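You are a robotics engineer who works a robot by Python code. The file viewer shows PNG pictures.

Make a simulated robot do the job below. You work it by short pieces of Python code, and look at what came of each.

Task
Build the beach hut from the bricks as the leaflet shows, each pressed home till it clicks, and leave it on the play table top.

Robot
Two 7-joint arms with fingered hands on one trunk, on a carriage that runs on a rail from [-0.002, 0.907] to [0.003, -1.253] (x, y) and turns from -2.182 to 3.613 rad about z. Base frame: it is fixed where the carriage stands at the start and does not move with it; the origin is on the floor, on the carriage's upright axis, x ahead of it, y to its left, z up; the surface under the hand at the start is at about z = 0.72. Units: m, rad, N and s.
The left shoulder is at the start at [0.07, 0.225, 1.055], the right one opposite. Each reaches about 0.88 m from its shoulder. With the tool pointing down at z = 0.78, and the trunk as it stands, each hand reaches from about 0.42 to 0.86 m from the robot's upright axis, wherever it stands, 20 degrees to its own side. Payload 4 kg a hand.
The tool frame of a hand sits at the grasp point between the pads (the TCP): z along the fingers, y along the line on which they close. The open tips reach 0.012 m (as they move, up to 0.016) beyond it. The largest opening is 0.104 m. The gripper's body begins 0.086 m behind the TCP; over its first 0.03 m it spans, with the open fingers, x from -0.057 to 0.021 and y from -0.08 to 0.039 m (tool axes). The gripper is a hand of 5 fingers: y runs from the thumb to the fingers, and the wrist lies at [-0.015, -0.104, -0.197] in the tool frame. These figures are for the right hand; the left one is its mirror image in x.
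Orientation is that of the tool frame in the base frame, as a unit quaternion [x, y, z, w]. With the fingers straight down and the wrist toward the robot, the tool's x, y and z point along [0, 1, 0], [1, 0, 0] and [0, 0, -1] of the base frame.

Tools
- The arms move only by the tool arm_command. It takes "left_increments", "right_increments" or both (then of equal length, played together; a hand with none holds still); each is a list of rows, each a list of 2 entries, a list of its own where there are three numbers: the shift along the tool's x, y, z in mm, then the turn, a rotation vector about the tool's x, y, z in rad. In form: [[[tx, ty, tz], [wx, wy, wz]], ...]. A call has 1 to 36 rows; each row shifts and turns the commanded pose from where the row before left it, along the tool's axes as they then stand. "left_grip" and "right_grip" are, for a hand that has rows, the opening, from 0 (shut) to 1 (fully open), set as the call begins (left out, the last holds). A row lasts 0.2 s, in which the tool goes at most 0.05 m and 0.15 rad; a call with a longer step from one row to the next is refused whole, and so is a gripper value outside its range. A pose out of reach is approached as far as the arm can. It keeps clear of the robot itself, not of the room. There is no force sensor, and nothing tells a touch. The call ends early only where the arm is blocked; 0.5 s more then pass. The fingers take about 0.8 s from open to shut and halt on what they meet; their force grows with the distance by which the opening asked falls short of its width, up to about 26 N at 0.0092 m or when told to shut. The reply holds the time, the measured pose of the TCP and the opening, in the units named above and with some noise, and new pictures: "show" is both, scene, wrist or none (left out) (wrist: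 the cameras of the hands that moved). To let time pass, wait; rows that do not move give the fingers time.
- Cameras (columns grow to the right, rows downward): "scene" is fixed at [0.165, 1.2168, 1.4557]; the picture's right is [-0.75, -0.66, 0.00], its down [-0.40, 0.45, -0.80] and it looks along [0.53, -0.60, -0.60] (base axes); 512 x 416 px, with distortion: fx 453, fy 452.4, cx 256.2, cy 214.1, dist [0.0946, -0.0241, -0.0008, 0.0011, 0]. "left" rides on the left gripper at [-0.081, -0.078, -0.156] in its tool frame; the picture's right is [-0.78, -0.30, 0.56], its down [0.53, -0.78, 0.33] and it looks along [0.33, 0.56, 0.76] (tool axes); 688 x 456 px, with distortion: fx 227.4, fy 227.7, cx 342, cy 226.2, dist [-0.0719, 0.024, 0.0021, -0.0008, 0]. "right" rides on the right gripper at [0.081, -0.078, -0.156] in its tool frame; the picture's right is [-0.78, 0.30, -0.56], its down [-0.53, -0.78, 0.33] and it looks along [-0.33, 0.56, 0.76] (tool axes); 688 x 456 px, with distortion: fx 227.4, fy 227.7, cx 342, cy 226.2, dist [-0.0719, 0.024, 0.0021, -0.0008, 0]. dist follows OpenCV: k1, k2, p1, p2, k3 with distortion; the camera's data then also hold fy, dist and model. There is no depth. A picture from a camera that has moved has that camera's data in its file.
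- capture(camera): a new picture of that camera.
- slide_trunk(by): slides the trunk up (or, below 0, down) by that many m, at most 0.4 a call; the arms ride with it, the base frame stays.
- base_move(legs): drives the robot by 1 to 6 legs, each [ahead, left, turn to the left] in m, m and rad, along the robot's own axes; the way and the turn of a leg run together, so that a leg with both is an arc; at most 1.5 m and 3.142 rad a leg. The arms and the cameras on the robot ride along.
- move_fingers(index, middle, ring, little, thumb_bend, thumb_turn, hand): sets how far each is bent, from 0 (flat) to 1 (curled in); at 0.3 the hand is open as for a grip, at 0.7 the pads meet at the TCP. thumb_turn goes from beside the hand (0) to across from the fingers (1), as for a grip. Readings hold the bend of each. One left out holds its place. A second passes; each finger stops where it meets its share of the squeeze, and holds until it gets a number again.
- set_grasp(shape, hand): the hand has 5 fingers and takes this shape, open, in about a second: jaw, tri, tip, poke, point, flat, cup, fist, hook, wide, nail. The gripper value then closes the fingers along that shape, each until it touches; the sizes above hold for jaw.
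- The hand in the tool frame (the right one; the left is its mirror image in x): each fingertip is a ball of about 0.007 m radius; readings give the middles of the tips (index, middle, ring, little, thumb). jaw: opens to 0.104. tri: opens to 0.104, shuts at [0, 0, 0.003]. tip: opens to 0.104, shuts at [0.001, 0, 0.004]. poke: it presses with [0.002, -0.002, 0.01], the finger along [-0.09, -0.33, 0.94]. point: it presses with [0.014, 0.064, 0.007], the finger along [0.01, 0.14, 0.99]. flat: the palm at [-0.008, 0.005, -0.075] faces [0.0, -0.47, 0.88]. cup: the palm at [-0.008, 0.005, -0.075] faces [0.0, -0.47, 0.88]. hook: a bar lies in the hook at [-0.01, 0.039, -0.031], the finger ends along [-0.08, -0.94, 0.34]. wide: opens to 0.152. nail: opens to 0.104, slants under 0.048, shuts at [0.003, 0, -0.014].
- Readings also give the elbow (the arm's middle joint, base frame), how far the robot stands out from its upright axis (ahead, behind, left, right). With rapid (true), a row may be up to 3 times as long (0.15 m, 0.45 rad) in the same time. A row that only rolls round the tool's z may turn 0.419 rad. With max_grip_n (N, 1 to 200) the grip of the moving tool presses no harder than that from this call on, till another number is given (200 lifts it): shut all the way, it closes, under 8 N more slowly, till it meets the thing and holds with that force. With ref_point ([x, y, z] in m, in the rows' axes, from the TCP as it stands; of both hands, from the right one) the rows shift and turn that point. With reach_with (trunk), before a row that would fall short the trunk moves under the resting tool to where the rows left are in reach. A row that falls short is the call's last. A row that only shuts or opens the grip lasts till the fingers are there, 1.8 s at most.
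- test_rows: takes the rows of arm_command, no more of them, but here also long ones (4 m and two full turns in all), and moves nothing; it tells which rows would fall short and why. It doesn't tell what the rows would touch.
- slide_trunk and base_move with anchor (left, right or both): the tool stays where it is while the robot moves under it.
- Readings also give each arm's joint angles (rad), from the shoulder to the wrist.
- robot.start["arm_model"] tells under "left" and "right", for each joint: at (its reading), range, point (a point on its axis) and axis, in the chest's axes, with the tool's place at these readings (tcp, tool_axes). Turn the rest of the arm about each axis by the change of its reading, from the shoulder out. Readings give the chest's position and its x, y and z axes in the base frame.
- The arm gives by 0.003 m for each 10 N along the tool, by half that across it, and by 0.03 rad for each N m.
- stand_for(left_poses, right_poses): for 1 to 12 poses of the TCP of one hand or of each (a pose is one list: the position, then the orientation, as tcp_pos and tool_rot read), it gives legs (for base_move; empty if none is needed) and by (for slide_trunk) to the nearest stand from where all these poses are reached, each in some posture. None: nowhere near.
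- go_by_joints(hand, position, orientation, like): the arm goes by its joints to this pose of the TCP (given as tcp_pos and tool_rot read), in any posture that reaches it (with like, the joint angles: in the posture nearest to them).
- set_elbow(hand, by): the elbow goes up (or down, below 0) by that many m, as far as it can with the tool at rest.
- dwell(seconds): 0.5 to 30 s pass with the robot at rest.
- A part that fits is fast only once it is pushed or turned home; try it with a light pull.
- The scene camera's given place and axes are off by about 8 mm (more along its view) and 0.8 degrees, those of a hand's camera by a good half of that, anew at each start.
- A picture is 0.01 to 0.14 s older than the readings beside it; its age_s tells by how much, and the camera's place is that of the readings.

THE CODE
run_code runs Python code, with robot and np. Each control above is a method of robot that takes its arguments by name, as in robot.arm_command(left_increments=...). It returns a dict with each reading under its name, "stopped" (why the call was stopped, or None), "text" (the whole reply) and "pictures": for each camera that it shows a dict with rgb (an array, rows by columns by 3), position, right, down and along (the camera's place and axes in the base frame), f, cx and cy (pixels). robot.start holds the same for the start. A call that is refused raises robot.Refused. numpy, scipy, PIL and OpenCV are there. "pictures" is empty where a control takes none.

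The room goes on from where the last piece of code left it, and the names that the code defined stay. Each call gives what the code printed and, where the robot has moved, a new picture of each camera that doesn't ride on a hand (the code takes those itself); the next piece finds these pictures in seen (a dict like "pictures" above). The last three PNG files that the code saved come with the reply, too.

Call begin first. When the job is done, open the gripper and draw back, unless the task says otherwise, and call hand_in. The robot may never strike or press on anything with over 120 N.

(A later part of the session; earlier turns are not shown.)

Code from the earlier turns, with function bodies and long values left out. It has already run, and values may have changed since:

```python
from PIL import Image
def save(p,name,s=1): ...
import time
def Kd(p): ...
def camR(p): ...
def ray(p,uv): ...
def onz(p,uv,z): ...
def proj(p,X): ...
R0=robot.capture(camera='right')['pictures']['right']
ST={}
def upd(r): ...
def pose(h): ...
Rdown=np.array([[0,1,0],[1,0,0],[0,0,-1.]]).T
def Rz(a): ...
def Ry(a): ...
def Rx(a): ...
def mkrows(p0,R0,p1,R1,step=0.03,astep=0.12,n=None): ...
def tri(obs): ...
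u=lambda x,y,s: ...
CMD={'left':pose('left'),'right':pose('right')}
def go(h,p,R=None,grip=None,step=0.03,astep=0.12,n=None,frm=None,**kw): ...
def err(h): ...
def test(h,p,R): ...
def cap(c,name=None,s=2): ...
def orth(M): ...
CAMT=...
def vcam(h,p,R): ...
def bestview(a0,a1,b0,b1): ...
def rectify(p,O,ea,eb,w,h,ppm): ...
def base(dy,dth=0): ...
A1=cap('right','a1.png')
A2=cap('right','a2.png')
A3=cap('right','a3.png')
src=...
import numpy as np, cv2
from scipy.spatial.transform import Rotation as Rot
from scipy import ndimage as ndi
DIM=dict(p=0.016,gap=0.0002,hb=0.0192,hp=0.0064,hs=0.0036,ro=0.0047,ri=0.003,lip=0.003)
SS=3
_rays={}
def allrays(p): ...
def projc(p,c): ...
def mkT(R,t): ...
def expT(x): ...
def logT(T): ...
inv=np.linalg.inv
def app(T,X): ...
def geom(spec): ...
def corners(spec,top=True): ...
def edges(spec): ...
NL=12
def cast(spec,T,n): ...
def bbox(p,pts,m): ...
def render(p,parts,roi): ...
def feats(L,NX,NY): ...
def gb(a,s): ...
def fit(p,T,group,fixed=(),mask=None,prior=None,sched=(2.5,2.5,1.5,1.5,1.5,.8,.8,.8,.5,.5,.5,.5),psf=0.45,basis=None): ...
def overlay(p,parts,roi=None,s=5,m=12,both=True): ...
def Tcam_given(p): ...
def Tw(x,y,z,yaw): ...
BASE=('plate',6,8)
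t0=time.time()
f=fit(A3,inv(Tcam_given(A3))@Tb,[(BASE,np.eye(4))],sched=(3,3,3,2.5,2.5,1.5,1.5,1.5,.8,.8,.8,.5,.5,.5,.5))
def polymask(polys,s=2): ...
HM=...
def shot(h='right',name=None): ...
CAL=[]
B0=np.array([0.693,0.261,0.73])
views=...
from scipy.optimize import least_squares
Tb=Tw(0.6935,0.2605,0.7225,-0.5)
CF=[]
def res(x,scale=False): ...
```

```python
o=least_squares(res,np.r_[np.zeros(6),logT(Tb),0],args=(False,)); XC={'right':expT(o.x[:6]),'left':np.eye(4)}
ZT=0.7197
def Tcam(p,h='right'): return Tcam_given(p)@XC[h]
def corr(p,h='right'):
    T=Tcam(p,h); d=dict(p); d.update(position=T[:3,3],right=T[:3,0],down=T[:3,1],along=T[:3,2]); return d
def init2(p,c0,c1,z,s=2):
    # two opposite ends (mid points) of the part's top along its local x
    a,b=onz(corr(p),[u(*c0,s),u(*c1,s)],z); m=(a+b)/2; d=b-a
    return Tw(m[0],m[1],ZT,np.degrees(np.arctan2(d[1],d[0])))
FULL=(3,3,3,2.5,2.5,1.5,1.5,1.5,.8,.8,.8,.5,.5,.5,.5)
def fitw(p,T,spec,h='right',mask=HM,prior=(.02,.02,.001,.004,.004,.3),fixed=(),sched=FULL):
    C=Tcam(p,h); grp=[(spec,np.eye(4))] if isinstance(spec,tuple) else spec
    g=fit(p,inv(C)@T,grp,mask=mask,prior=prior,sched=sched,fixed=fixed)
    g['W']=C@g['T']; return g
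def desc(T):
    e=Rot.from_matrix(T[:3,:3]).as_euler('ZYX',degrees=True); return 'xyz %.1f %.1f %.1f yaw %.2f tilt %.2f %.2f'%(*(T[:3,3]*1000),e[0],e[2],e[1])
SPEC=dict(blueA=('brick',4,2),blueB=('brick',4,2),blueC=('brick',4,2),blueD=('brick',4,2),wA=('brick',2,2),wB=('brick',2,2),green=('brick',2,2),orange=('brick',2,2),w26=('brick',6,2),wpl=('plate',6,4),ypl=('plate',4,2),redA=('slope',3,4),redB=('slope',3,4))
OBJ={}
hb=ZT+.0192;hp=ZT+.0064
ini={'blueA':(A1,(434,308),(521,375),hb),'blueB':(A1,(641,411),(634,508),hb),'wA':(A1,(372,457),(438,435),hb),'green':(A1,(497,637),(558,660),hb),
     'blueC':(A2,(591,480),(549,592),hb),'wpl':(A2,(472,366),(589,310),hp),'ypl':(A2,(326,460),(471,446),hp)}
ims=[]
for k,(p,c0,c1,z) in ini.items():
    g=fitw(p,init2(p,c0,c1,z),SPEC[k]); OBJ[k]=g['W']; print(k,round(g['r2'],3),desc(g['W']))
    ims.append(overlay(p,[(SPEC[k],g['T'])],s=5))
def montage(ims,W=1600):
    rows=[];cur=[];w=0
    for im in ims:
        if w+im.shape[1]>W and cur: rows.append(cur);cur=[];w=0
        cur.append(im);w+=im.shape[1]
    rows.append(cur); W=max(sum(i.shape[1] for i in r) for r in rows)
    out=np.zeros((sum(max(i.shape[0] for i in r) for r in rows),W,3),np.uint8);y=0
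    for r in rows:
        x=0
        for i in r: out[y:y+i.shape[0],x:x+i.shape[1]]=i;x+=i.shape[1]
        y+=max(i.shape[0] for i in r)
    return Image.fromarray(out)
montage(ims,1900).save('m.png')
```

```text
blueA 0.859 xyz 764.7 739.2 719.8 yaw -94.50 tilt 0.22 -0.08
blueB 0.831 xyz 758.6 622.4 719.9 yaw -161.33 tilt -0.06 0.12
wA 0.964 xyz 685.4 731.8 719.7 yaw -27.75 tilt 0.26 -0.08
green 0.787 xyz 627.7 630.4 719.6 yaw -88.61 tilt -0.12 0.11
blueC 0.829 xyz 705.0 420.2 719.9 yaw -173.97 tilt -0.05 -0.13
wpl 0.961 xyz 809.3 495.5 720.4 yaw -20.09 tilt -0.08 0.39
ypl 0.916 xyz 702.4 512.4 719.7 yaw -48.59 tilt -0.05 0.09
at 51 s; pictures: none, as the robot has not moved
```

View /workdir/runs/start0/m.png

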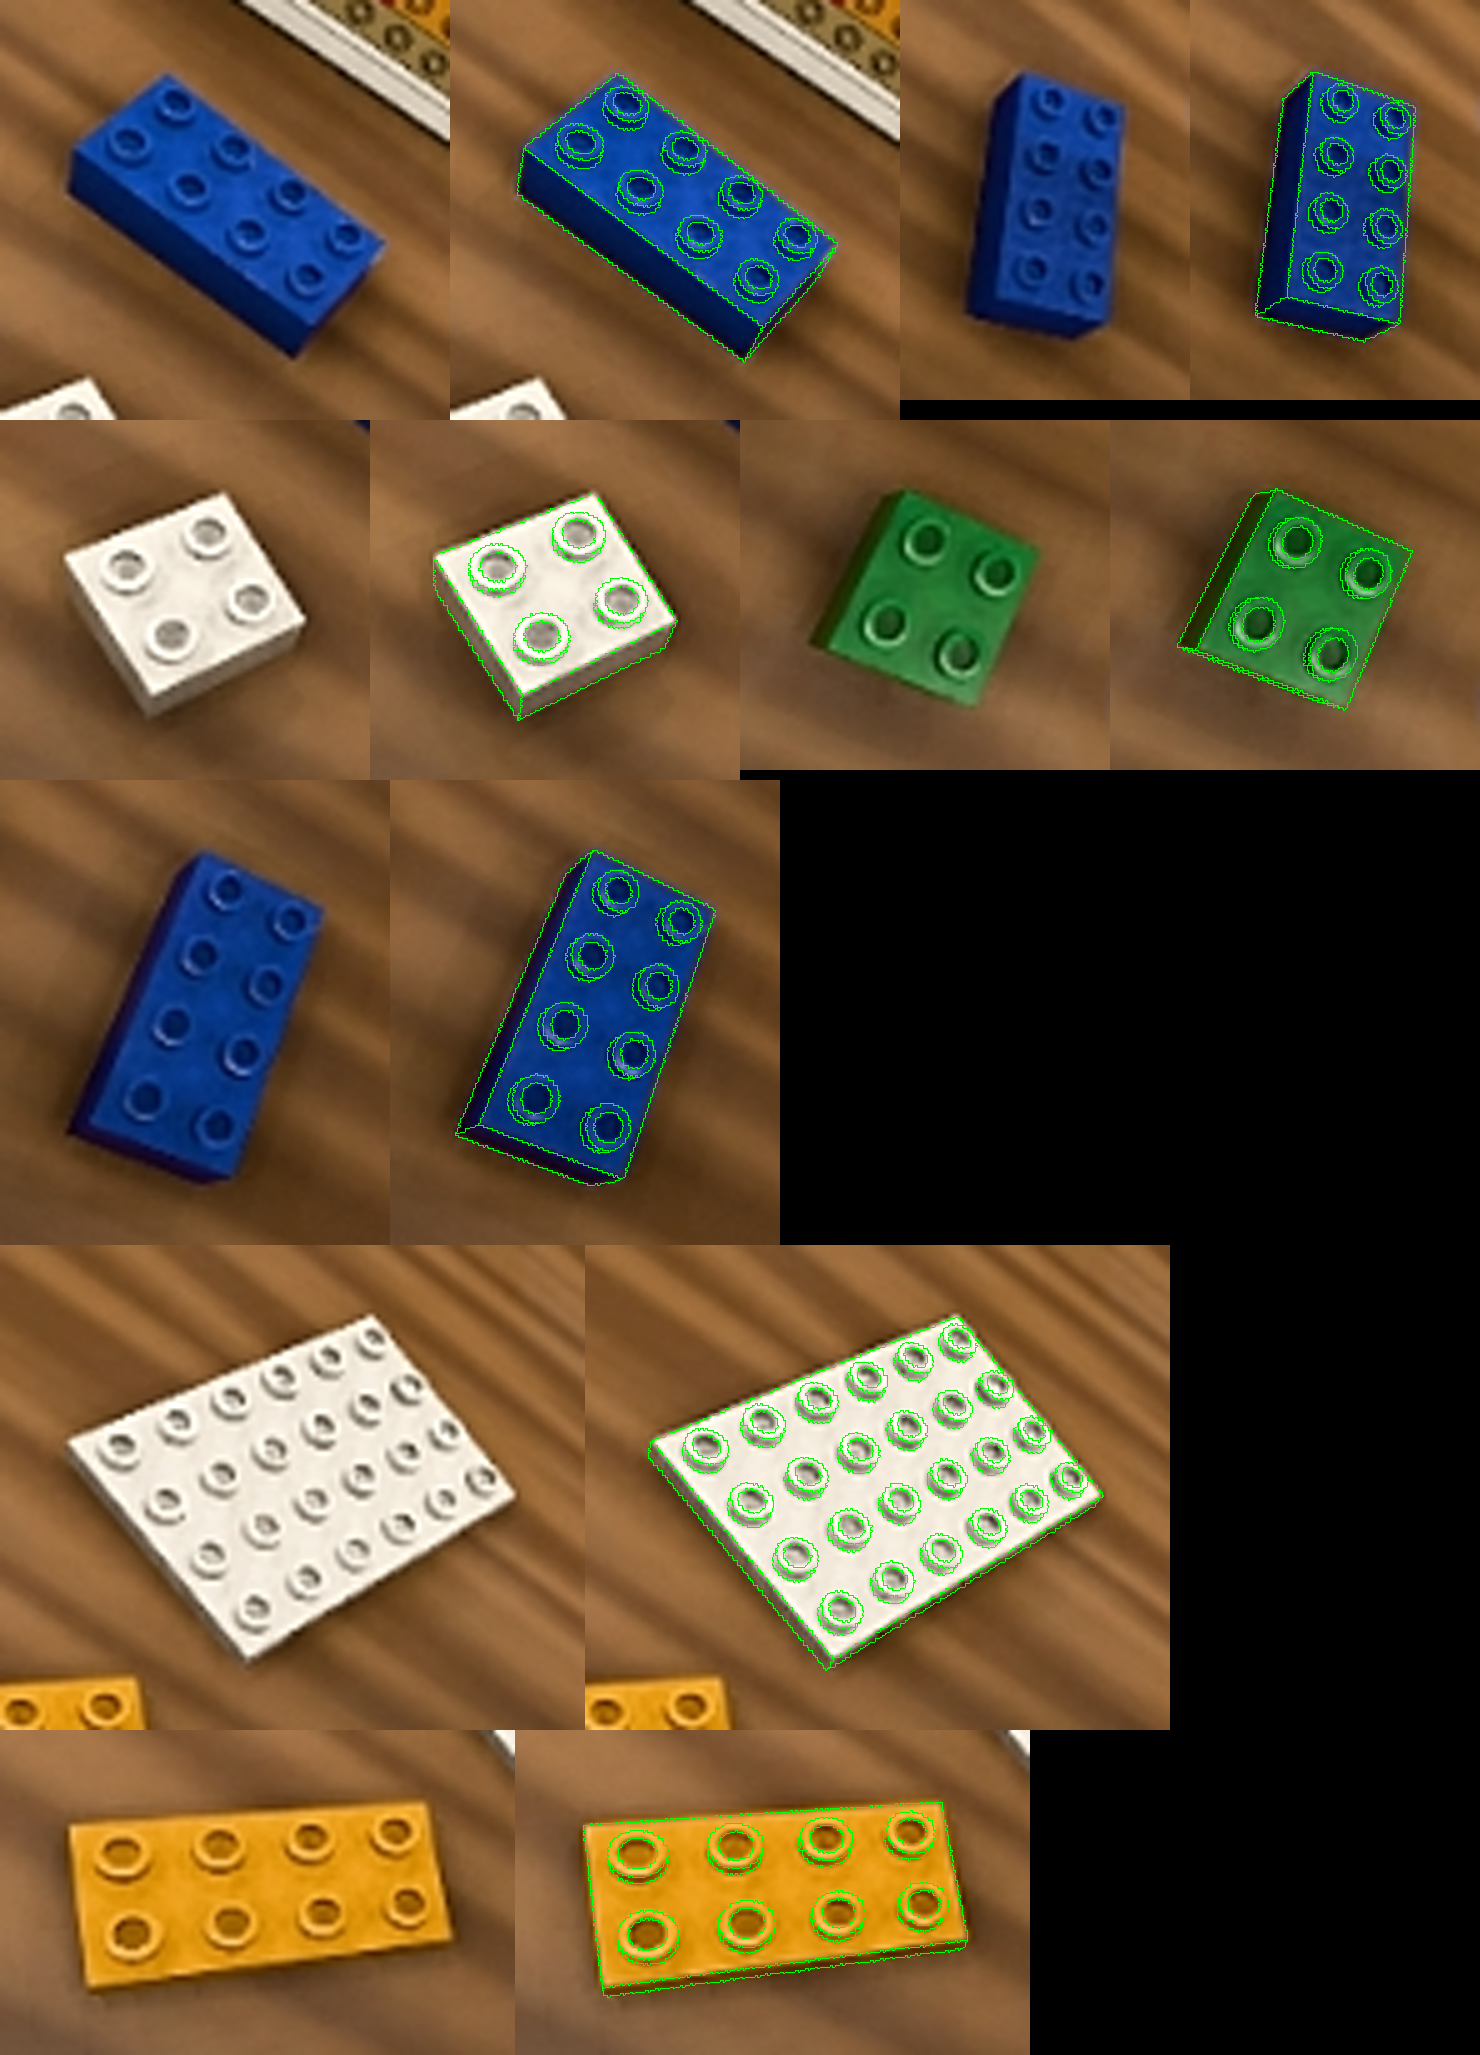

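```python
OBJ['base']=Tw(.6941,.2577,ZT,-.25); SPEC['base']=BASE
def flat(T):
    e=Rot.from_matrix(T[:3,:3]).as_euler('ZYX',degrees=True); return Tw(T[0,3],T[1,3],T[2,3],e[0])
def search(p,spec,xy,yaws,mask=HM):
    best=None
    for y in yaws:
        g=fitw(p,Tw(xy[0],xy[1],ZT,y),spec,mask=mask,sched=(3,3,3,3,2,2,2,1,1,1,.6))
        if best is None or g['r2']>best['r2']: best=g
    return fitw(p,flat(best['W']),spec,mask=mask)
ims=[]
for k,p,xy,yaws in [('redA',A3,(.838,.358),(-120,-105,-90,-75)),('orange',CAL[3],(.722,.163),range(0,90,15)),('wB',CAL[3],(.654,.158),range(0,90,15)),('w26',CAL[11],(.85,.163),(-60,-45,-30)),('blueD',R0,(.858,-.058),range(-60,-179,-20)),('redB',R0,(.76,-.10),range(-180,180,30))]:
    g=search(p,SPEC[k],xy,yaws); OBJ[k]=g['W']; print(k,round(g['r2'],3),desc(g['W'])); ims.append(overlay(p,[(SPEC[k],g['T'])],s=4))
montage(ims,1400).save('m2.png')
tests=[(CAL[2],'blueC'),(CAL[1],'blueC'),(CAL[7],'base'),(CAL[10],'base'),(CAL[10],'redA'),(CAL[5],'wB'),(A2,'blueB')]
G=[fitw(p,OBJ[k],SPEC[k],prior=(.02,.02,.01,.05,.05,.3)) for p,k in tests]
for (p,k),g in zip(tests,G): print(k,round(g['r2'],3),desc(g['W']))
for key,vals in [('hs',(.0028,.0032,.0036,.004,.0045)),('ro',(.0043,.0045,.0047,.0049)),('ri',(.0026,.0028,.003,.0032)),('hb',(.0184,.0188,.0192,.0196)),('hp',(.0048,.0056,.0064,.0072,.008)),('lip',(.002,.003,.0035,.004,.005))]:
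    old=DIM[key]
    for v in vals:
        DIM[key]=v
        print(key,v,[round(fitw(p,g['W'],SPEC[k],prior=(.02,.02,.01,.05,.05,.3),sched=(.5,)*4)['sse']/g['sse'],3) for (p,k),g in zip(tests,G)])
    DIM[key]=old
```

```text
redA 0.865 xyz 842.5 356.8 719.3 yaw -87.15 tilt 0.30 -0.43
orange 0.907 xyz 717.9 155.6 718.9 yaw 57.68 tilt -0.05 -0.08
wB 0.965 xyz 651.5 151.5 719.5 yaw 61.38 tilt 0.06 -0.13
w26 0.956 xyz 843.5 156.7 719.1 yaw -47.82 tilt -0.10 0.04
blueD 0.812 xyz 851.0 -61.1 719.4 yaw -157.53 tilt 0.03 0.01
redB 0.764 xyz 759.3 -103.8 719.9 yaw -125.28 tilt 0.03 -0.08
blueC 0.873 xyz 705.8 420.0 718.6 yaw -174.10 tilt 0.14 0.43
blueC 0.87 xyz 704.5 419.1 718.3 yaw -174.27 tilt 0.34 0.32
base 0.949 xyz 693.6 257.6 720.2 yaw -0.28 tilt 0.04 -0.12
base 0.914 xyz 694.6 257.9 720.1 yaw -0.27 tilt 0.14 -0.21
redA 0.871 xyz 845.7 356.8 718.3 yaw -87.48 tilt 0.81 -1.97
wB 0.962 xyz 651.6 151.5 719.3 yaw 61.43 tilt -0.21 0.14
blueB 0.875 xyz 757.6 623.7 719.4 yaw -161.52 tilt 0.22 0.19
hs 0.0028 [1.402, 1.722, 1.935, 1.158, 1.579, 1.125, 1.697]
hs 0.0032 [1.19, 1.292, 1.347, 1.065, 1.18, 1.06, 1.257]
hs 0.0036 [1.001, 0.986, 1.0, 0.997, 0.959, 0.984, 0.991]
hs 0.004 [0.852, 0.828, 0.896, 0.973, 0.88, 0.936, 0.847]
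hs 0.0045 [0.803, 0.795, 1.092, 0.981, 0.944, 0.935, 0.803]
ro 0.0043 [1.184, 1.264, 1.983, 1.388, 1.148, 1.167, 1.279]
ro 0.0045 [1.05, 1.089, 1.293, 1.073, 1.029, 0.977, 1.092]
ro 0.0047 [1.001, 0.986, 1.0, 0.997, 0.959, 0.984, 0.991]
ro 0.0049 [0.973, 0.978, 1.123, 1.104, 0.954, 1.297, 0.982]
ri 0.0026 [1.171, 1.248, 2.091, 1.484, 1.173, 1.757, 1.284]
ri 0.0028 [1.044, 1.065, 1.332, 1.144, 1.018, 1.148, 1.075]
ri 0.003 [1.001, 0.986, 1.0, 0.997, 0.959, 0.984, 0.991]
ri 0.0032 [0.964, 1.004, 1.107, 1.076, 0.984, 1.247, 0.995]
hb 0.0184 [1.102, 1.075, 1.0, 0.997, 1.112, 1.004, 1.065]
hb 0.0188 [1.036, 1.015, 1.0, 0.997, 0.992, 1.002, 1.005]
hb 0.0192 [1.001, 0.986, 1.0, 0.997, 0.959, 0.984, 0.991]
hb 0.0196 [0.951, 0.982, 1.0, 0.997, 0.981, 0.988, 0.993]
hp 0.0048 [1.001, 0.986, 1.098, 1.031, 0.959, 0.984, 0.991]
hp 0.0056 [1.001, 0.986, 1.033, 1.005, 0.959, 0.984, 0.991]
hp 0.0064 [1.001, 0.986, 1.0, 0.997, 0.959, 0.984, 0.991]
hp 0.0072 [1.001, 0.986, 1.0, 1.001, 0.959, 0.984, 0.991]
hp 0.008 [1.001, 0.986, 1.018, 1.015, 0.959, 0.984, 0.991]
lip 0.002 [1.001, 0.986, 1.0, 0.997, 1.069, 0.984, 0.991]
lip 0.003 [1.001, 0.986, 1.0, 0.997, 0.959, 0.984, 0.991]
lip 0.0035 [1.001, 0.986, 1.0, 0.997, 0.906, 0.984, 0.991]
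lip 0.004 [1.001, 0.986, 1.0, 0.997, 0.866, 0.984, 0.991]
lip 0.005 [1.001, 0.986, 1.0, 0.997, 0.794, 0.984, 0.991]
at 51 s; pictures: m2.png
```

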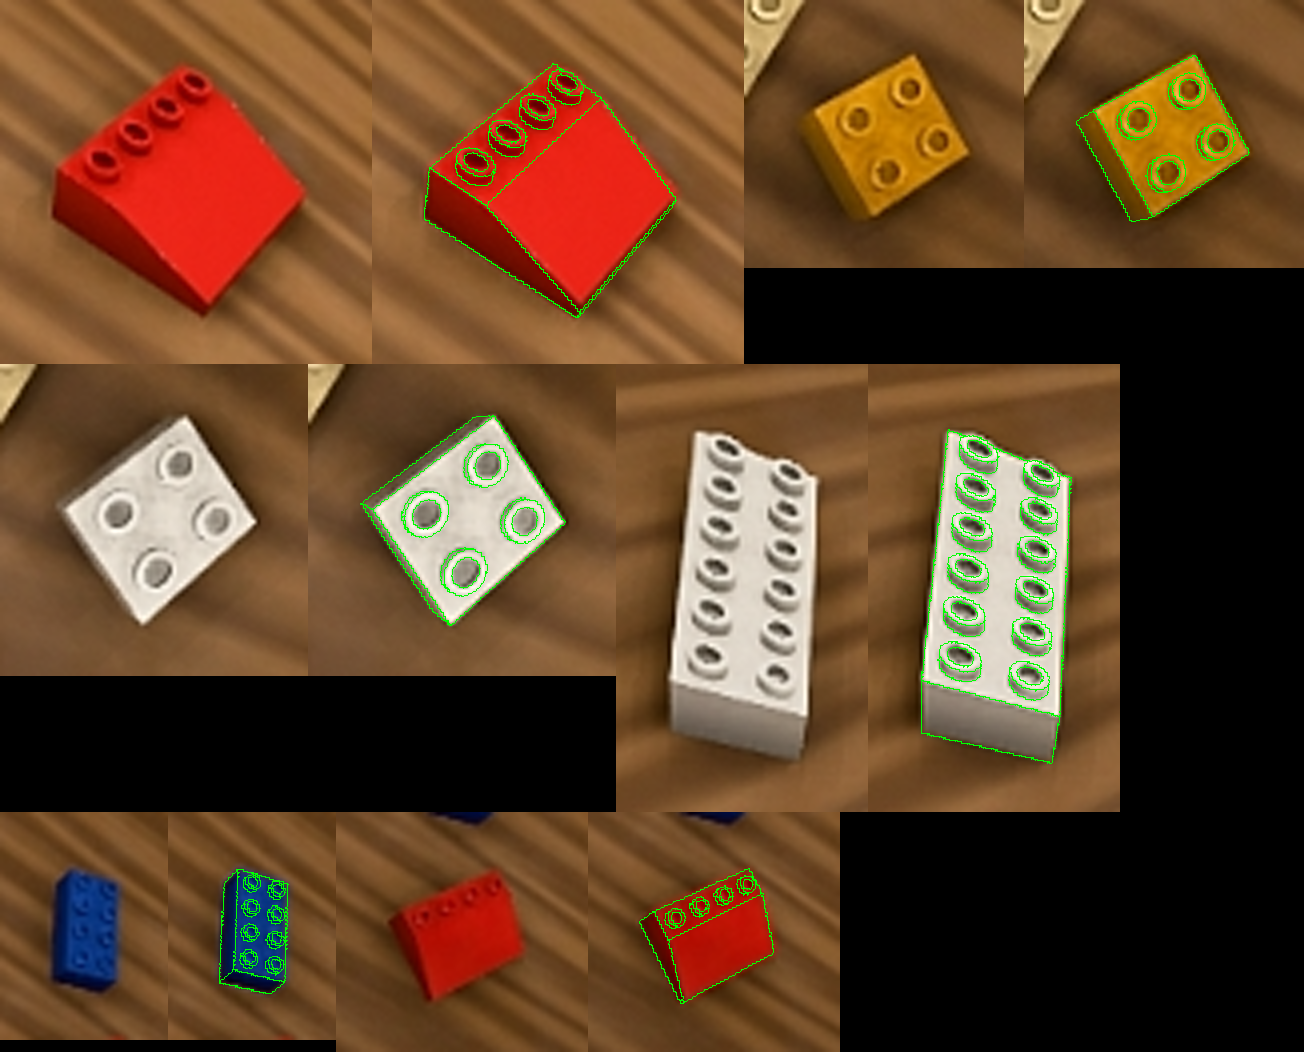

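```python
DIM['hs']=.0044; DIM['ri']=.00305
for v in (.004,.005,.0055,.006,.0064,.007):
    DIM['lip']=v
    print(v,[(lambda g:(round(g['sse'],1),desc(g['W'])))(fitw(p,OBJ['redA'],SPEC['redA'],prior=(.02,.02,.01,.05,.05,.3),sched=(1,1,1)+(.5,)*5)) for p in (CAL[10],CAL[9])])
CF=[fit(p,g['T'],[(BASE,np.eye(4))],mask=HM,sched=(.5,)*5) for p,g in zip(CAL,CF)]
o=least_squares(res,np.r_[np.zeros(6),logT(Tb),0],args=(False,)); print(o.x[:3]*1000,np.degrees(o.x[3:6]),o.x[6:9],np.degrees(o.x[9:12]),o.fun.std())
XC['right']=expT(o.x[:6])
# nominal camera mount from readings
Ts=[logT(inv(mkT(*CAMT['right'][::-1]))@inv(mkT(Rot.from_quat(p['st']['right_tool_rot']).as_matrix(),p['st']['right_tcp_pos']))@Tcam_given(p)) for p in CAL]
print(np.mean(Ts,0)*1000,np.std(Ts,0)*1000)
MNT={'right':mkT(*CAMT['right'][::-1])@expT(np.mean(Ts,0)),'left':mkT(*CAMT['left'][::-1])}
print(MNT['right'])
ims=[]
for sh in('tri','tip','nail','jaw'):
    r=upd(robot.set_grasp(shape=sh,hand='right')); print(sh,r['right_fingertips'],r['right_bend'])
    for g in (0.62,0.3):
        r=upd(robot.arm_command(right_increments=[[[0,0,0],[0,0,0]]]*4,right_grip=g,show='wrist')); print(g,r['right_finger_gap'],r['right_fingertips'],r['right_bend'])
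    ims.append(cv2.resize(r['pictures']['right']['rgb'][150:380,260:520],None,fx=2.5,fy=2.5,interpolation=cv2.INTER_CUBIC))
montage(ims,1400).save('shapes.png')
```

```text
0.004 [(49.5, 'xyz 846.4 356.9 717.0 yaw -87.48 tilt 0.95 -1.86'), (41.2, 'xyz 845.1 356.2 717.5 yaw -87.21 tilt 1.05 -1.88')]
0.005 [(43.5, 'xyz 845.9 357.0 717.4 yaw -87.48 tilt 0.78 -1.45'), (35.7, 'xyz 844.6 356.3 717.6 yaw -87.26 tilt 0.81 -1.36')]
0.0055 [(41.1, 'xyz 845.6 357.1 717.5 yaw -87.47 tilt 0.69 -1.21'), (33.2, 'xyz 844.5 356.4 717.6 yaw -87.33 tilt 0.71 -1.07')]
0.006 [(39.4, 'xyz 845.4 357.1 717.6 yaw -87.46 tilt 0.62 -0.89'), (31.4, 'xyz 844.3 356.5 717.6 yaw -87.40 tilt 0.66 -0.70')]
0.0064 [(38.5, 'xyz 845.2 357.2 717.7 yaw -87.47 tilt 0.57 -0.65'), (30.5, 'xyz 844.3 356.6 717.5 yaw -87.44 tilt 0.61 -0.43')]
0.007 [(38.4, 'xyz 845.1 357.3 717.7 yaw -87.48 tilt 0.52 -0.26'), (30.6, 'xyz 844.4 356.8 717.2 yaw -87.52 tilt 0.59 0.02')]
[4.3705 2.8304 5.13  ] [ 0.0087 -0.8037 -0.0462] [0.6941 0.2577 0.7193] [ 0.0736 -0.1264 -0.254 ] 0.9340238601783855
[-0.6973 -0.8611  0.2918  1.1445  0.0254  0.0966] [0.8925 0.968  0.5934 1.0958 1.4833 1.584 ]
[[-0.7757 -0.5351 -0.3346  0.0819]
 [ 0.2954 -0.7764  0.5568 -0.0774]
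 [-0.5577  0.333   0.7603 -0.1557]
 [ 0.      0.      0.      1.    ]]
tri [[0.0089, 0.0582, 0.003], [-0.0088, 0.0595, 0.0039], [-0.0252, -0.0067, -0.0522], [-0.0379, -0.0098, -0.0569], [0.0002, -0.0595, 0.0015]] [0.31, 0.3, 0.93, 0.93, 0.3, 0.97]
0.62 0.0649 [[0.0086, 0.0402, 0.004], [-0.0091, 0.0392, 0.0035], [-0.0246, -0.0059, -0.0544], [-0.0353, -0.0075, -0.061], [0.0, -0.04, 0.0031]] [0.45, 0.45, 0.95, 0.96, 0.45, 0.99]
0.3 0.0298 [[0.0091, 0.0229, 0.0036], [-0.0093, 0.0217, 0.0032], [-0.0246, -0.0059, -0.0544], [-0.0362, -0.0073, -0.0624], [-0.0006, -0.0242, 0.0029]] [0.57, 0.58, 0.95, 0.96, 0.58, 1.0]
tip [[0.0013, 0.0579, 0.0031], [-0.0094, -0.0036, -0.0453], [-0.0246, -0.0059, -0.0544], [-0.0362, -0.0073, -0.0624], [-0.0003, -0.0589, 0.002]] [0.32, 0.91, 0.95, 0.96, 0.3, 0.98]
0.62 0.0662 [[0.0, 0.0386, 0.0044], [-0.0092, -0.0041, -0.0478], [-0.0246, -0.0059, -0.0544], [-0.0364, -0.0079, -0.0607], [-0.0009, -0.0395, 0.003]] [0.45, 0.93, 0.95, 0.96, 0.44, 1.0]
0.3 0.0298 [[0.0016, 0.0216, 0.0036], [-0.0092, -0.0041, -0.0478], [-0.0246, -0.0059, -0.0544], [-0.0364, -0.008, -0.0627], [0.0003, -0.0231, 0.003]] [0.58, 0.93, 0.95, 0.96, 0.58, 1.0]
nail [[0.0005, 0.0565, 0.0033], [-0.0092, -0.0041, -0.0478], [-0.0246, -0.0059, -0.0544], [-0.0364, -0.008, -0.0627], [0.0002, -0.0586, 0.0018]] [0.32, 0.93, 0.95, 0.96, 0.3, 0.98]
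0.62 0.0646 [[0.0, 0.0391, -0.0024], [-0.0092, -0.0041, -0.0478], [-0.0251, -0.0064, -0.0555], [-0.0364, -0.008, -0.0627], [-0.0013, -0.0401, -0.0018]] [0.48, 0.93, 0.95, 0.96, 0.4, 1.0]
0.3 0.0315 [[0.0024, 0.0232, -0.0141], [-0.0092, -0.0041, -0.0478], [-0.0246, -0.007, -0.0549], [-0.0364, -0.008, -0.0627], [0.0024, -0.0231, -0.015]] [0.7, 0.93, 0.95, 0.96, 0.5, 1.0]
jaw [[0.0054, 0.0583, 0.0032], [-0.0107, 0.0498, 0.0045], [-0.0279, 0.0517, 0.0024], [-0.044, 0.0471, -0.0145], [0.0011, -0.0592, 0.0017]] [0.31, 0.37, 0.35, 0.41, 0.33, 0.98]
0.62 0.0654 [[0.0054, 0.0391, 0.0033], [-0.0112, 0.0404, 0.0041], [-0.0284, 0.0397, 0.0002], [-0.0419, 0.0375, -0.0109], [0.0005, -0.0398, 0.0027]] [0.45, 0.45, 0.45, 0.47, 0.45, 0.99]
0.3 0.0326 [[0.0061, 0.0232, 0.0042], [-0.0109, 0.023, 0.0037], [-0.0284, 0.0238, 0.001], [-0.0432, 0.025, -0.0119], [-0.0004, -0.0232, 0.0033]] [0.58, 0.58, 0.58, 0.58, 0.57, 1.0]
at 68 s; pictures: scene, shapes.png
```

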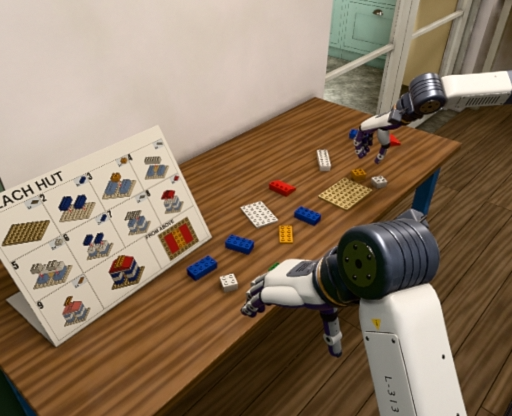

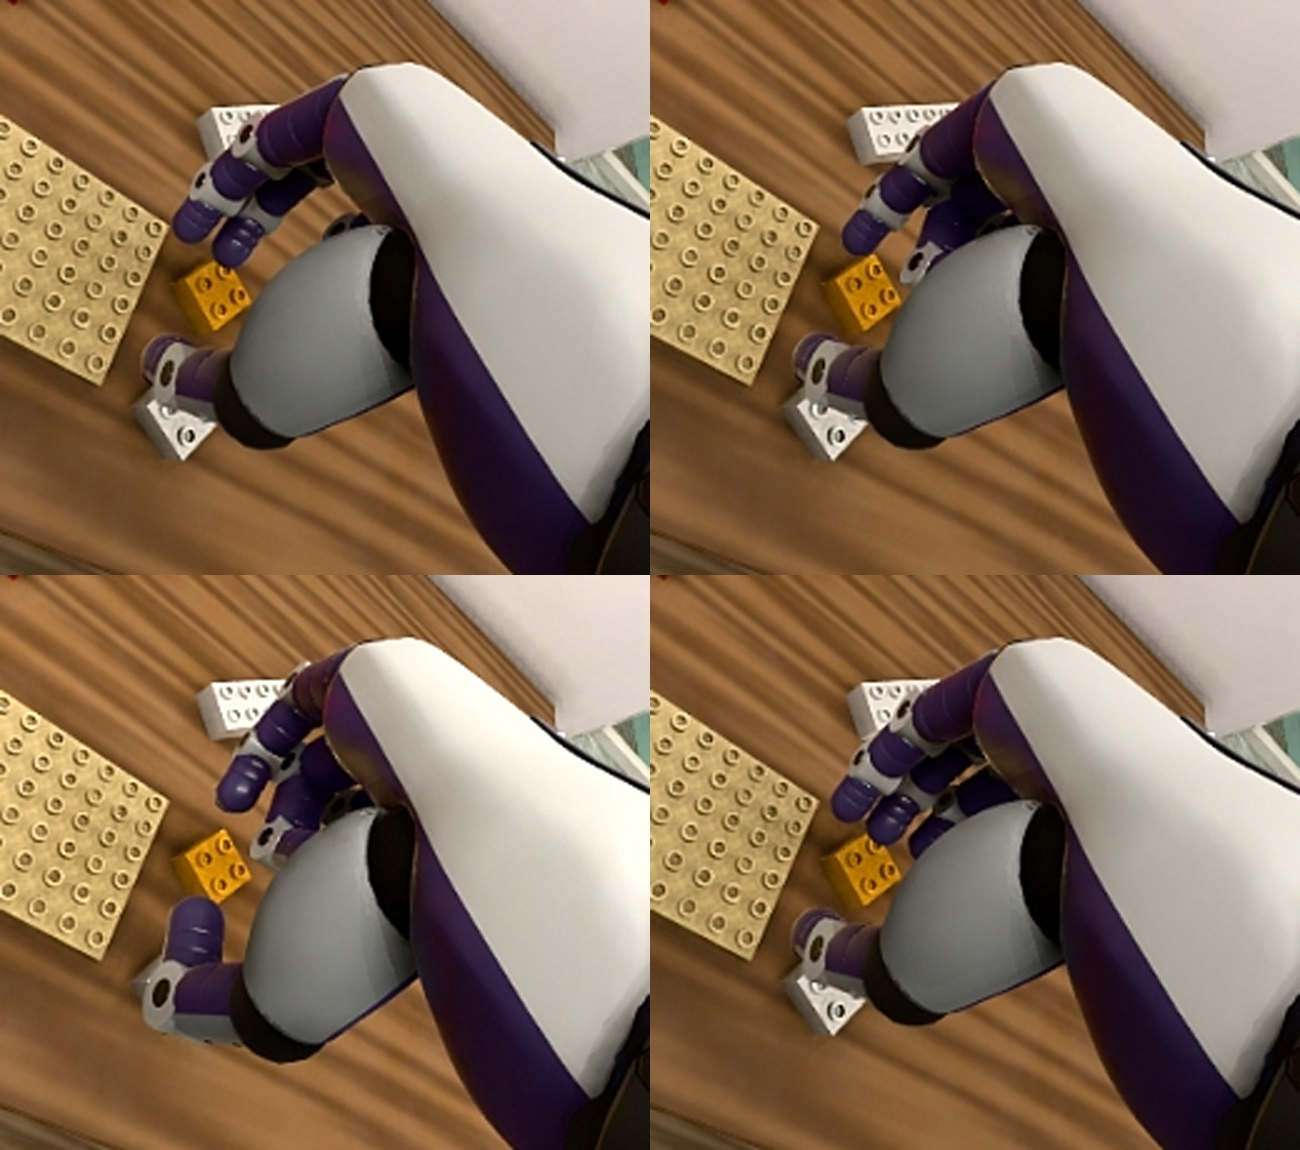

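```python
DIM['lip']=.0066; ZT=0.7193
upd(robot.set_grasp(shape='tri',hand='right'))
def drive(y=None,th=None,anchor=None):
    x0,y0,th0=ST['robot x, y, heading']; legs=[]
    kw={} if anchor is None else dict(anchor=anchor)
    if y is not None and abs(y-y0)>0.01: legs.append([(y-y0)*np.sin(th0),(y-y0)*np.cos(th0),0])
    if th is not None and abs(np.radians(th)-th0)>0.02: legs.append([0,0,np.radians(th)-th0])
    if not legs: return
    r=upd(robot.base_move(legs=legs,**kw))
    if r['stopped']: print('STOPPED',r['stopped'])
    for h in CMD: CMD[h]=pose(h)
    return r
go('right',[0.64,0.05,0.86],Rdown)
drive(y=0.33,anchor='right'); print(ST['robot x, y, heading'],err('right'))
drive(th=35,anchor='right'); print(ST['robot x, y, heading'],ST['right_tcp_pos'],ST['right_joint angles'],ST['right_elbow'],ST['left_tcp_pos'])
go('right',[0.64,0.03,0.775],Rdown)
print(err('right'),ST['right_joint angles'],ST['right_elbow'])
HP={}
for gp in (.028,.031,.04,.05,.06,.063,.072,.082,.09):
    upd(robot.arm_command(right_increments=[[[0,0,0],[0,0,0]]]*3,right_grip=gp/.104)); p=shot(); HP[gp]=p; print(gp,ST['right_finger_gap'],np.array(ST['right_fingertips'])[[0,1,4]].tolist())
def handmask(p):
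    a=cv2.GaussianBlur(p['rgb'],(0,0),.7).astype(float); r,g,b=a[...,0],a[...,1],a[...,2]
    wood=((r-b)/(r+8)>0.30)&(g>b*1.12)&(r>35)
    m=~wood; m[:150]=False; m[:,:270]=False; m[375:]=False; m[:,430:]=False
    m|=HM&(np.arange(688)[None,:]>=430)
    m=ndi.binary_opening(m); l,n=ndi.label(m); m=l==l[260,470]
    return ndi.binary_closing(m,iterations=1)
HMS={gp:handmask(p) for gp,p in HP.items()}
ims=[]
for gp,p in HP.items():
    im=p['rgb'].copy(); m=ndi.binary_dilation(HMS[gp],iterations=2); im[m&~ndi.binary_erosion(m)]=(0,255,0); ims.append(cv2.resize(im[160:380,270:470],None,fx=2,fy=2))
montage(ims,1300).save('masks.png')
```

```text
[-0.0021, 0.3324, 0.004] (array([0., 0., 0.]), array([0., 0., 0.]))
[-0.0001, 0.3343, 0.605] [0.6392, 0.0469, 0.8588] [1.449, 1.991, -1.506, 2.028, 1.157, -1.005, 0.778] [0.2692, -0.1436, 1.076] [0.0838, 0.9012, 0.9643]
(array([ 1.2, -1. ,  0.5]), array([ 0.081 , -0.081 , -0.1621])) [1.374, 1.969, -1.705, 1.965, 0.998, -0.766, 0.899] [0.2785, -0.1441, 1.0745]
0.028 0.0279 [[0.0089, 0.0213, 0.0042], [-0.0081, 0.0207, 0.0033], [0.0002, -0.022, 0.003]]
0.031 0.031 [[0.009, 0.0223, 0.0035], [-0.0082, 0.0236, 0.0047], [0.0003, -0.0239, 0.0027]]
0.04 0.0395 [[0.0088, 0.0275, 0.0043], [-0.0091, 0.0263, 0.0044], [0.0004, -0.0271, 0.0038]]
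0.05 0.0478 [[0.0088, 0.0326, 0.0038], [-0.0096, 0.032, 0.004], [-0.0005, -0.0319, 0.0029]]
0.06 0.0596 [[0.0093, 0.0373, 0.0043], [-0.0082, 0.0372, 0.0043], [-0.0003, -0.0378, 0.0039]]
0.063 0.0623 [[0.0093, 0.0391, 0.0041], [-0.0089, 0.0387, 0.0038], [-0.0002, -0.0391, 0.0017]]
0.072 0.0714 [[0.0089, 0.0431, 0.0032], [-0.0078, 0.0431, 0.0038], [-0.0004, -0.043, 0.003]]
0.082 0.0815 [[0.0086, 0.0477, 0.0039], [-0.0079, 0.0486, 0.0038], [-0.0003, -0.0487, 0.0033]]
0.09 0.0892 [[0.0077, 0.0518, 0.0036], [-0.0081, 0.0523, 0.0035], [0.0001, -0.0525, 0.0023]]
at 96 s; pictures: scene, masks.png
```

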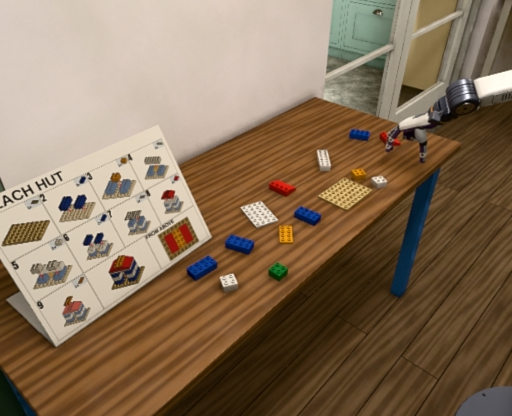

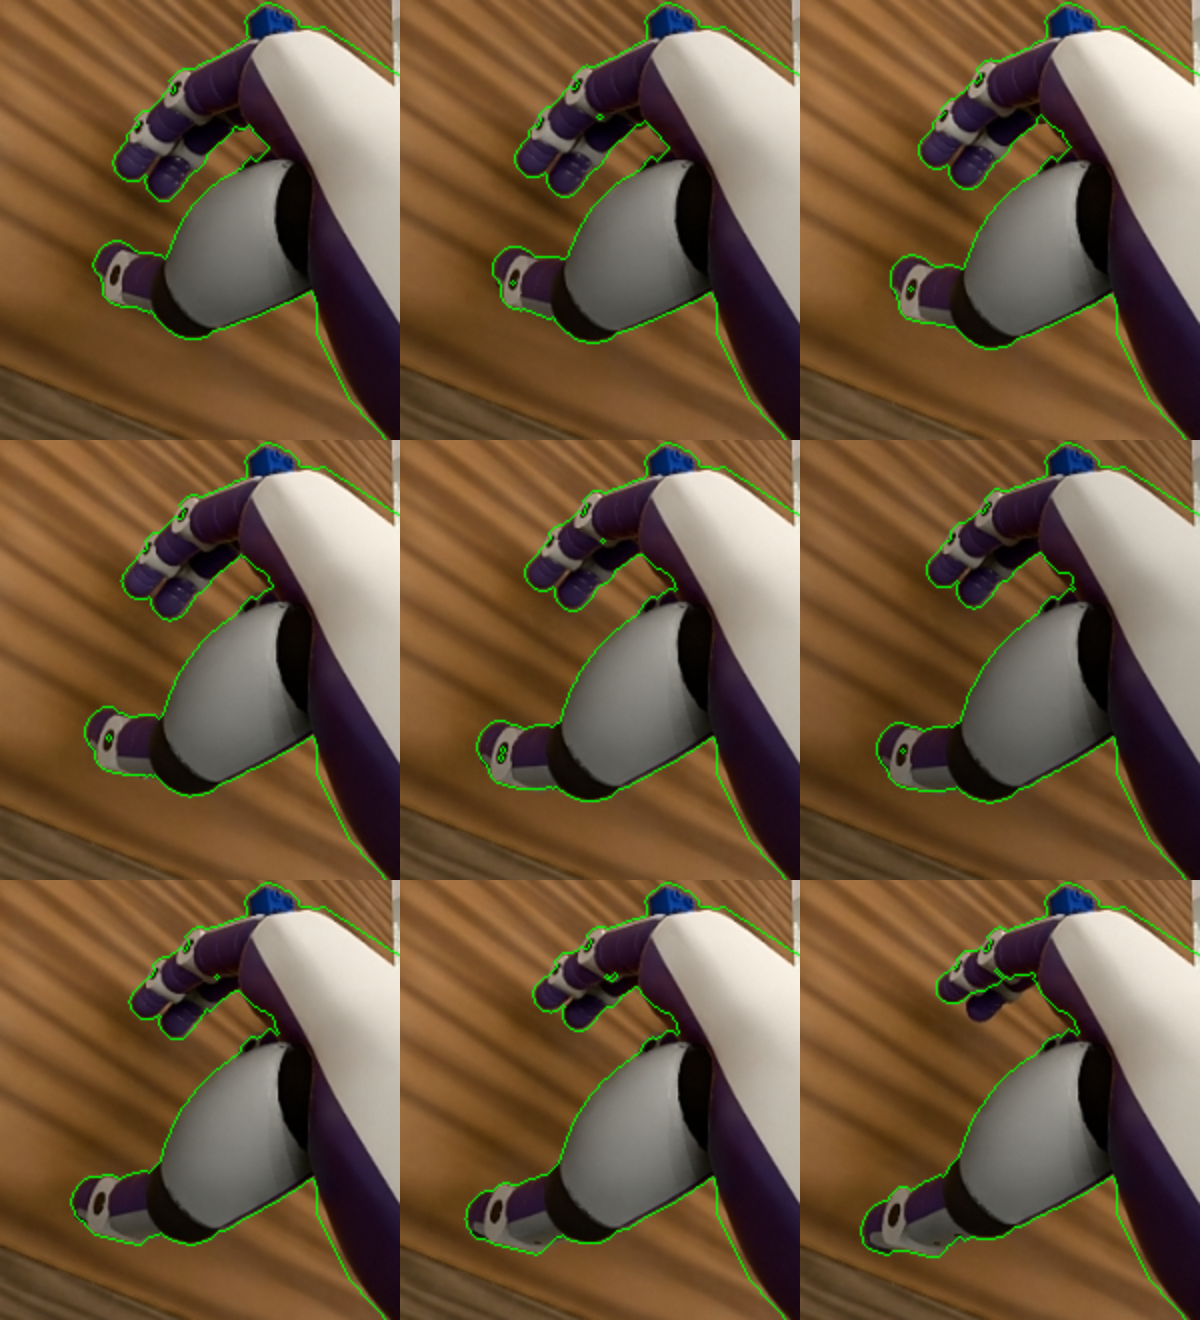

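```python
for k in HMS: HMS[k]=ndi.binary_fill_holes(HMS[k])
HMS[.09]|=HMS[.082]&(np.arange(456)[:,None]<245)
HMS[.104]=HM|HMS[.09]
def hmask(p,d=2):
    gp=p['st']['right_finger_gap']; ks=np.array(sorted(HMS)); i=np.argsort(abs(ks-gp))
    m=HMS[ks[i[0]]].copy()
    if abs(ks[i[0]]-gp)>0.002: m|=HMS[ks[i[1]]]
    return ndi.binary_dilation(m,iterations=d)
TC=MNT['right']@XC['right']
def Ttool(p): return Tcam_given(p)@inv(MNT['right'])
def Tcmd(h='right'): return mkT(CMD[h][1],CMD[h][0])
def goT(T,**kw): return go('right',T[:3,3],T[:3,:3],**kw)
def shift(d,yaw=0,**kw): return go('right',CMD['right'][0]+np.array(d,float)/1000,Rz(yaw)@CMD['right'][1],**kw)
def hold(n=2,grip=None,**kw):
    a={} if grip is None else dict(right_grip=grip)
    return upd(robot.arm_command(right_increments=[[[0,0,0],[0,0,0]]]*n,**a,**kw))
def tips(): return (np.array(ST['right_fingertips'])[[0,1,4]]*1000).round(1).tolist()
def graspT(gyaw,off,zt): # tool pose in the part's frame
    return mkT(Rz(gyaw)@Rdown,[off[0]/1000,off[1]/1000,zt/1000])
MID=(2,2,1.5,1.5,.8,.8,.8,.5,.5,.5,.5)
def look(name,sched=FULL,prior=(.02,.02,.002,.005,.005,.3)):
    p=shot(); g=fitw(p,flat(OBJ[name]),SPEC[name],mask=hmask(p),sched=sched,prior=prior); OBJ[name]=g['W']
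    return p,g
def align(name,G,up,tol=0.4,it=3):
    for i in range(it):
        p,g=look(name); W=flat(g['W']); Tt=Ttool(p); D=W@G; D[2,3]+=up/1000
        d=(D[:3,3]-Tt[:3,3])*1000; rv=Rot.from_matrix(D[:3,:3]@Tt[:3,:3].T).as_rotvec()
        print(name,'r2 %.2f'%g['r2'],desc(g['W']),'| corr',d.round(2),np.degrees(rv).round(2))
        if np.abs(d).max()<tol and abs(np.degrees(rv[2]))<0.3: break
        if np.abs(d).max()>12 or g['r2']<0.6: print('suspicious fit'); return p,g,False
        go('right',CMD['right'][0]+d/1000,Rot.from_rotvec(rv).as_matrix()@CMD['right'][1])
    return p,g,True
def travel(T,zc=0.86,grip=None):
    p0,R0_=CMD['right']; P=T[:3,3].copy()
    if p0[2]<zc-0.002: go('right',[p0[0],p0[1],zc],step=0.025)
    t=test('right',[P[0],P[1],max(zc,P[2])],T[:3,:3])
    if not t.startswith('every'): print(t); raise Exception('reach')
    r=go('right',[P[0],P[1],max(zc,P[2])],T[:3,:3],grip=grip)
    if r['stopped']: raise Exception('stopped')
    if P[2]<zc: go('right',P,step=0.02)
def up(T,mm):
    T=T.copy(); T[2,3]+=mm/1000; return T
def show(p,parts,name='v.png',s=5,roi=None,m=14): Image.fromarray(overlay(p,parts,s=s,roi=roi,m=m)).save(name)
G=graspT(180,(0,0),16.0)
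travel(up(flat(OBJ['blueC'])@G,35),zc=0.82,grip=.082/.104)
p,g,ok=align('blueC',G,35)
show(p,[(SPEC['blueC'],g['T'])],m=30); print(ST['right_joint angles'])
```

```text
blueC r2 0.84 xyz 706.4 419.1 718.6 yaw -173.81 tilt 0.32 0.22 | corr [-0.36 -0.15 -1.78] [-0.08 -0.29  0.42]
blueC r2 0.84 xyz 705.9 419.6 718.8 yaw -173.88 tilt 0.27 0.28 | corr [-0.52 -0.04  0.19] [-0.09  0.39 -0.08]
blueC r2 0.83 xyz 705.5 419.1 718.9 yaw -173.82 tilt 0.24 0.06 | corr [ 0.2  -0.03 -0.67] [-0.11 -0.32 -0.08]
[1.382, 0.941, -1.559, 1.66, 0.808, -1.264, 1.365]
at 104 s; pictures: scene, v.png
```

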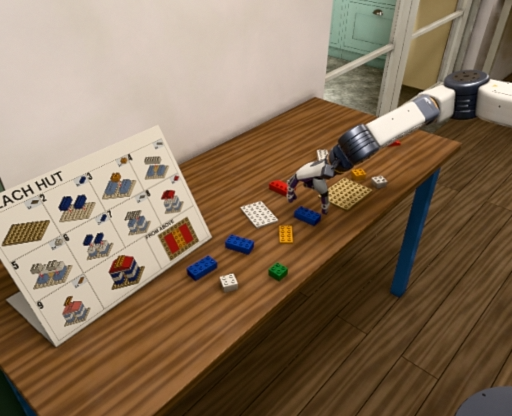

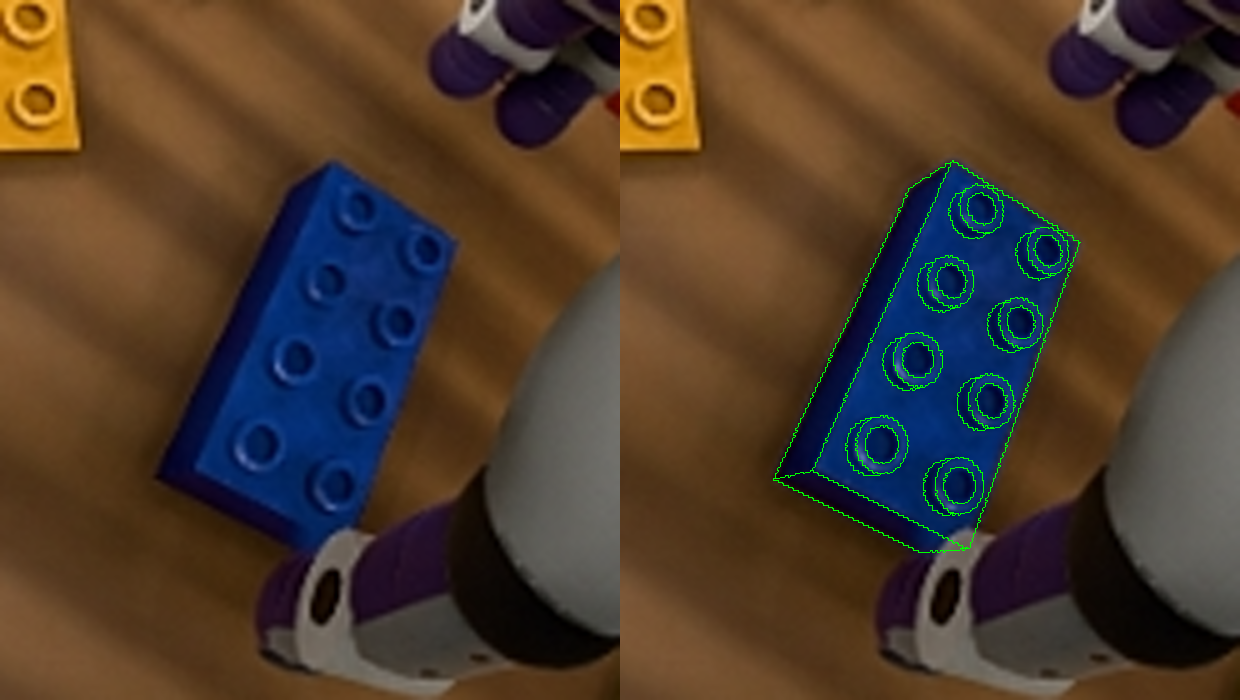

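```python
def inhand(name,Tg,p=None,sched=MID,prior=(.004,.004,.004,.08,.08,.08),fixed=()):
    if p is None: p=shot()
    g=fit(p,inv(TC)@Tg,[(SPEC[name],np.eye(4))],mask=hmask(p,2),prior=prior,sched=sched,fixed=fixed)
    g['G']=TC@g['T']; return p,g
def dg(Tg,G): # deviation of held part from the planned grasp, part frame
    x=logT(G@Tg); return 'dev mm %s deg %s'%((x[:3]*1000).round(2),np.degrees(x[3:]).round(2))
shift([0,0,-35],step=0.012)
p,g,ok=align('blueC',G,0,it=1)
p,g=inhand('blueC',inv(G)); print('open',dg(g['G'],G),g['r2'],tips())
hold(2,grip=.068/.104); hold(4,grip=0.0); 
p1,g1=inhand('blueC',inv(G)); print('shut',dg(g1['G'],G),g1['r2'],ST['right_finger_gap'],tips(),err('right'))
shift([0,0,30],step=0.01)
p2,g2=inhand('blueC',g1['G']); print('lift',dg(g2['G'],G),g2['r2'],g2['sig']*1000,ST['right_finger_gap'],tips())
montage([overlay(p1,[(SPEC['blueC'],g1['T'])],m=22,s=4),overlay(p2,[(SPEC['blueC'],g2['T'])],m=22,s=4)],1300).save('v.png')
```

```text
blueC r2 0.82 xyz 705.9 418.2 718.6 yaw -173.90 tilt 0.34 0.16 | corr [ 0.67 -0.22  0.17] [ 0.33  0.08 -0.12]
open dev mm [ 0.21 -0.17 -0.08] deg [ 0.89  0.1  -0.05] 0.8236449551091198 [[8.6, 48.0, 4.6], [-7.5, 48.0, 4.2], [0.0, -49.9, 3.0]]
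shut dev mm [0.44 0.28 0.27] deg [1.32 0.07 0.88] 0.8420572842431986 0.0519 [[9.3, 34.2, 4.0], [-8.1, 33.9, 3.9], [0.0, -38.1, 2.9]] (array([ 1.8974, -0.9029,  0.8782]), array([ 0.2793,  0.0012, -0.0132]))
lift dev mm [ 0.46 -0.16  0.34] deg [1.31 0.18 0.22] 0.7973498893688539 [0.1273 0.0883 0.1819 2.6165 3.4202 1.774 ] 0.0514 [[9.3, 34.2, 4.0], [-8.1, 33.9, 3.9], [1.0, -38.8, 3.0]]
at 112 s; pictures: scene, v.png
```

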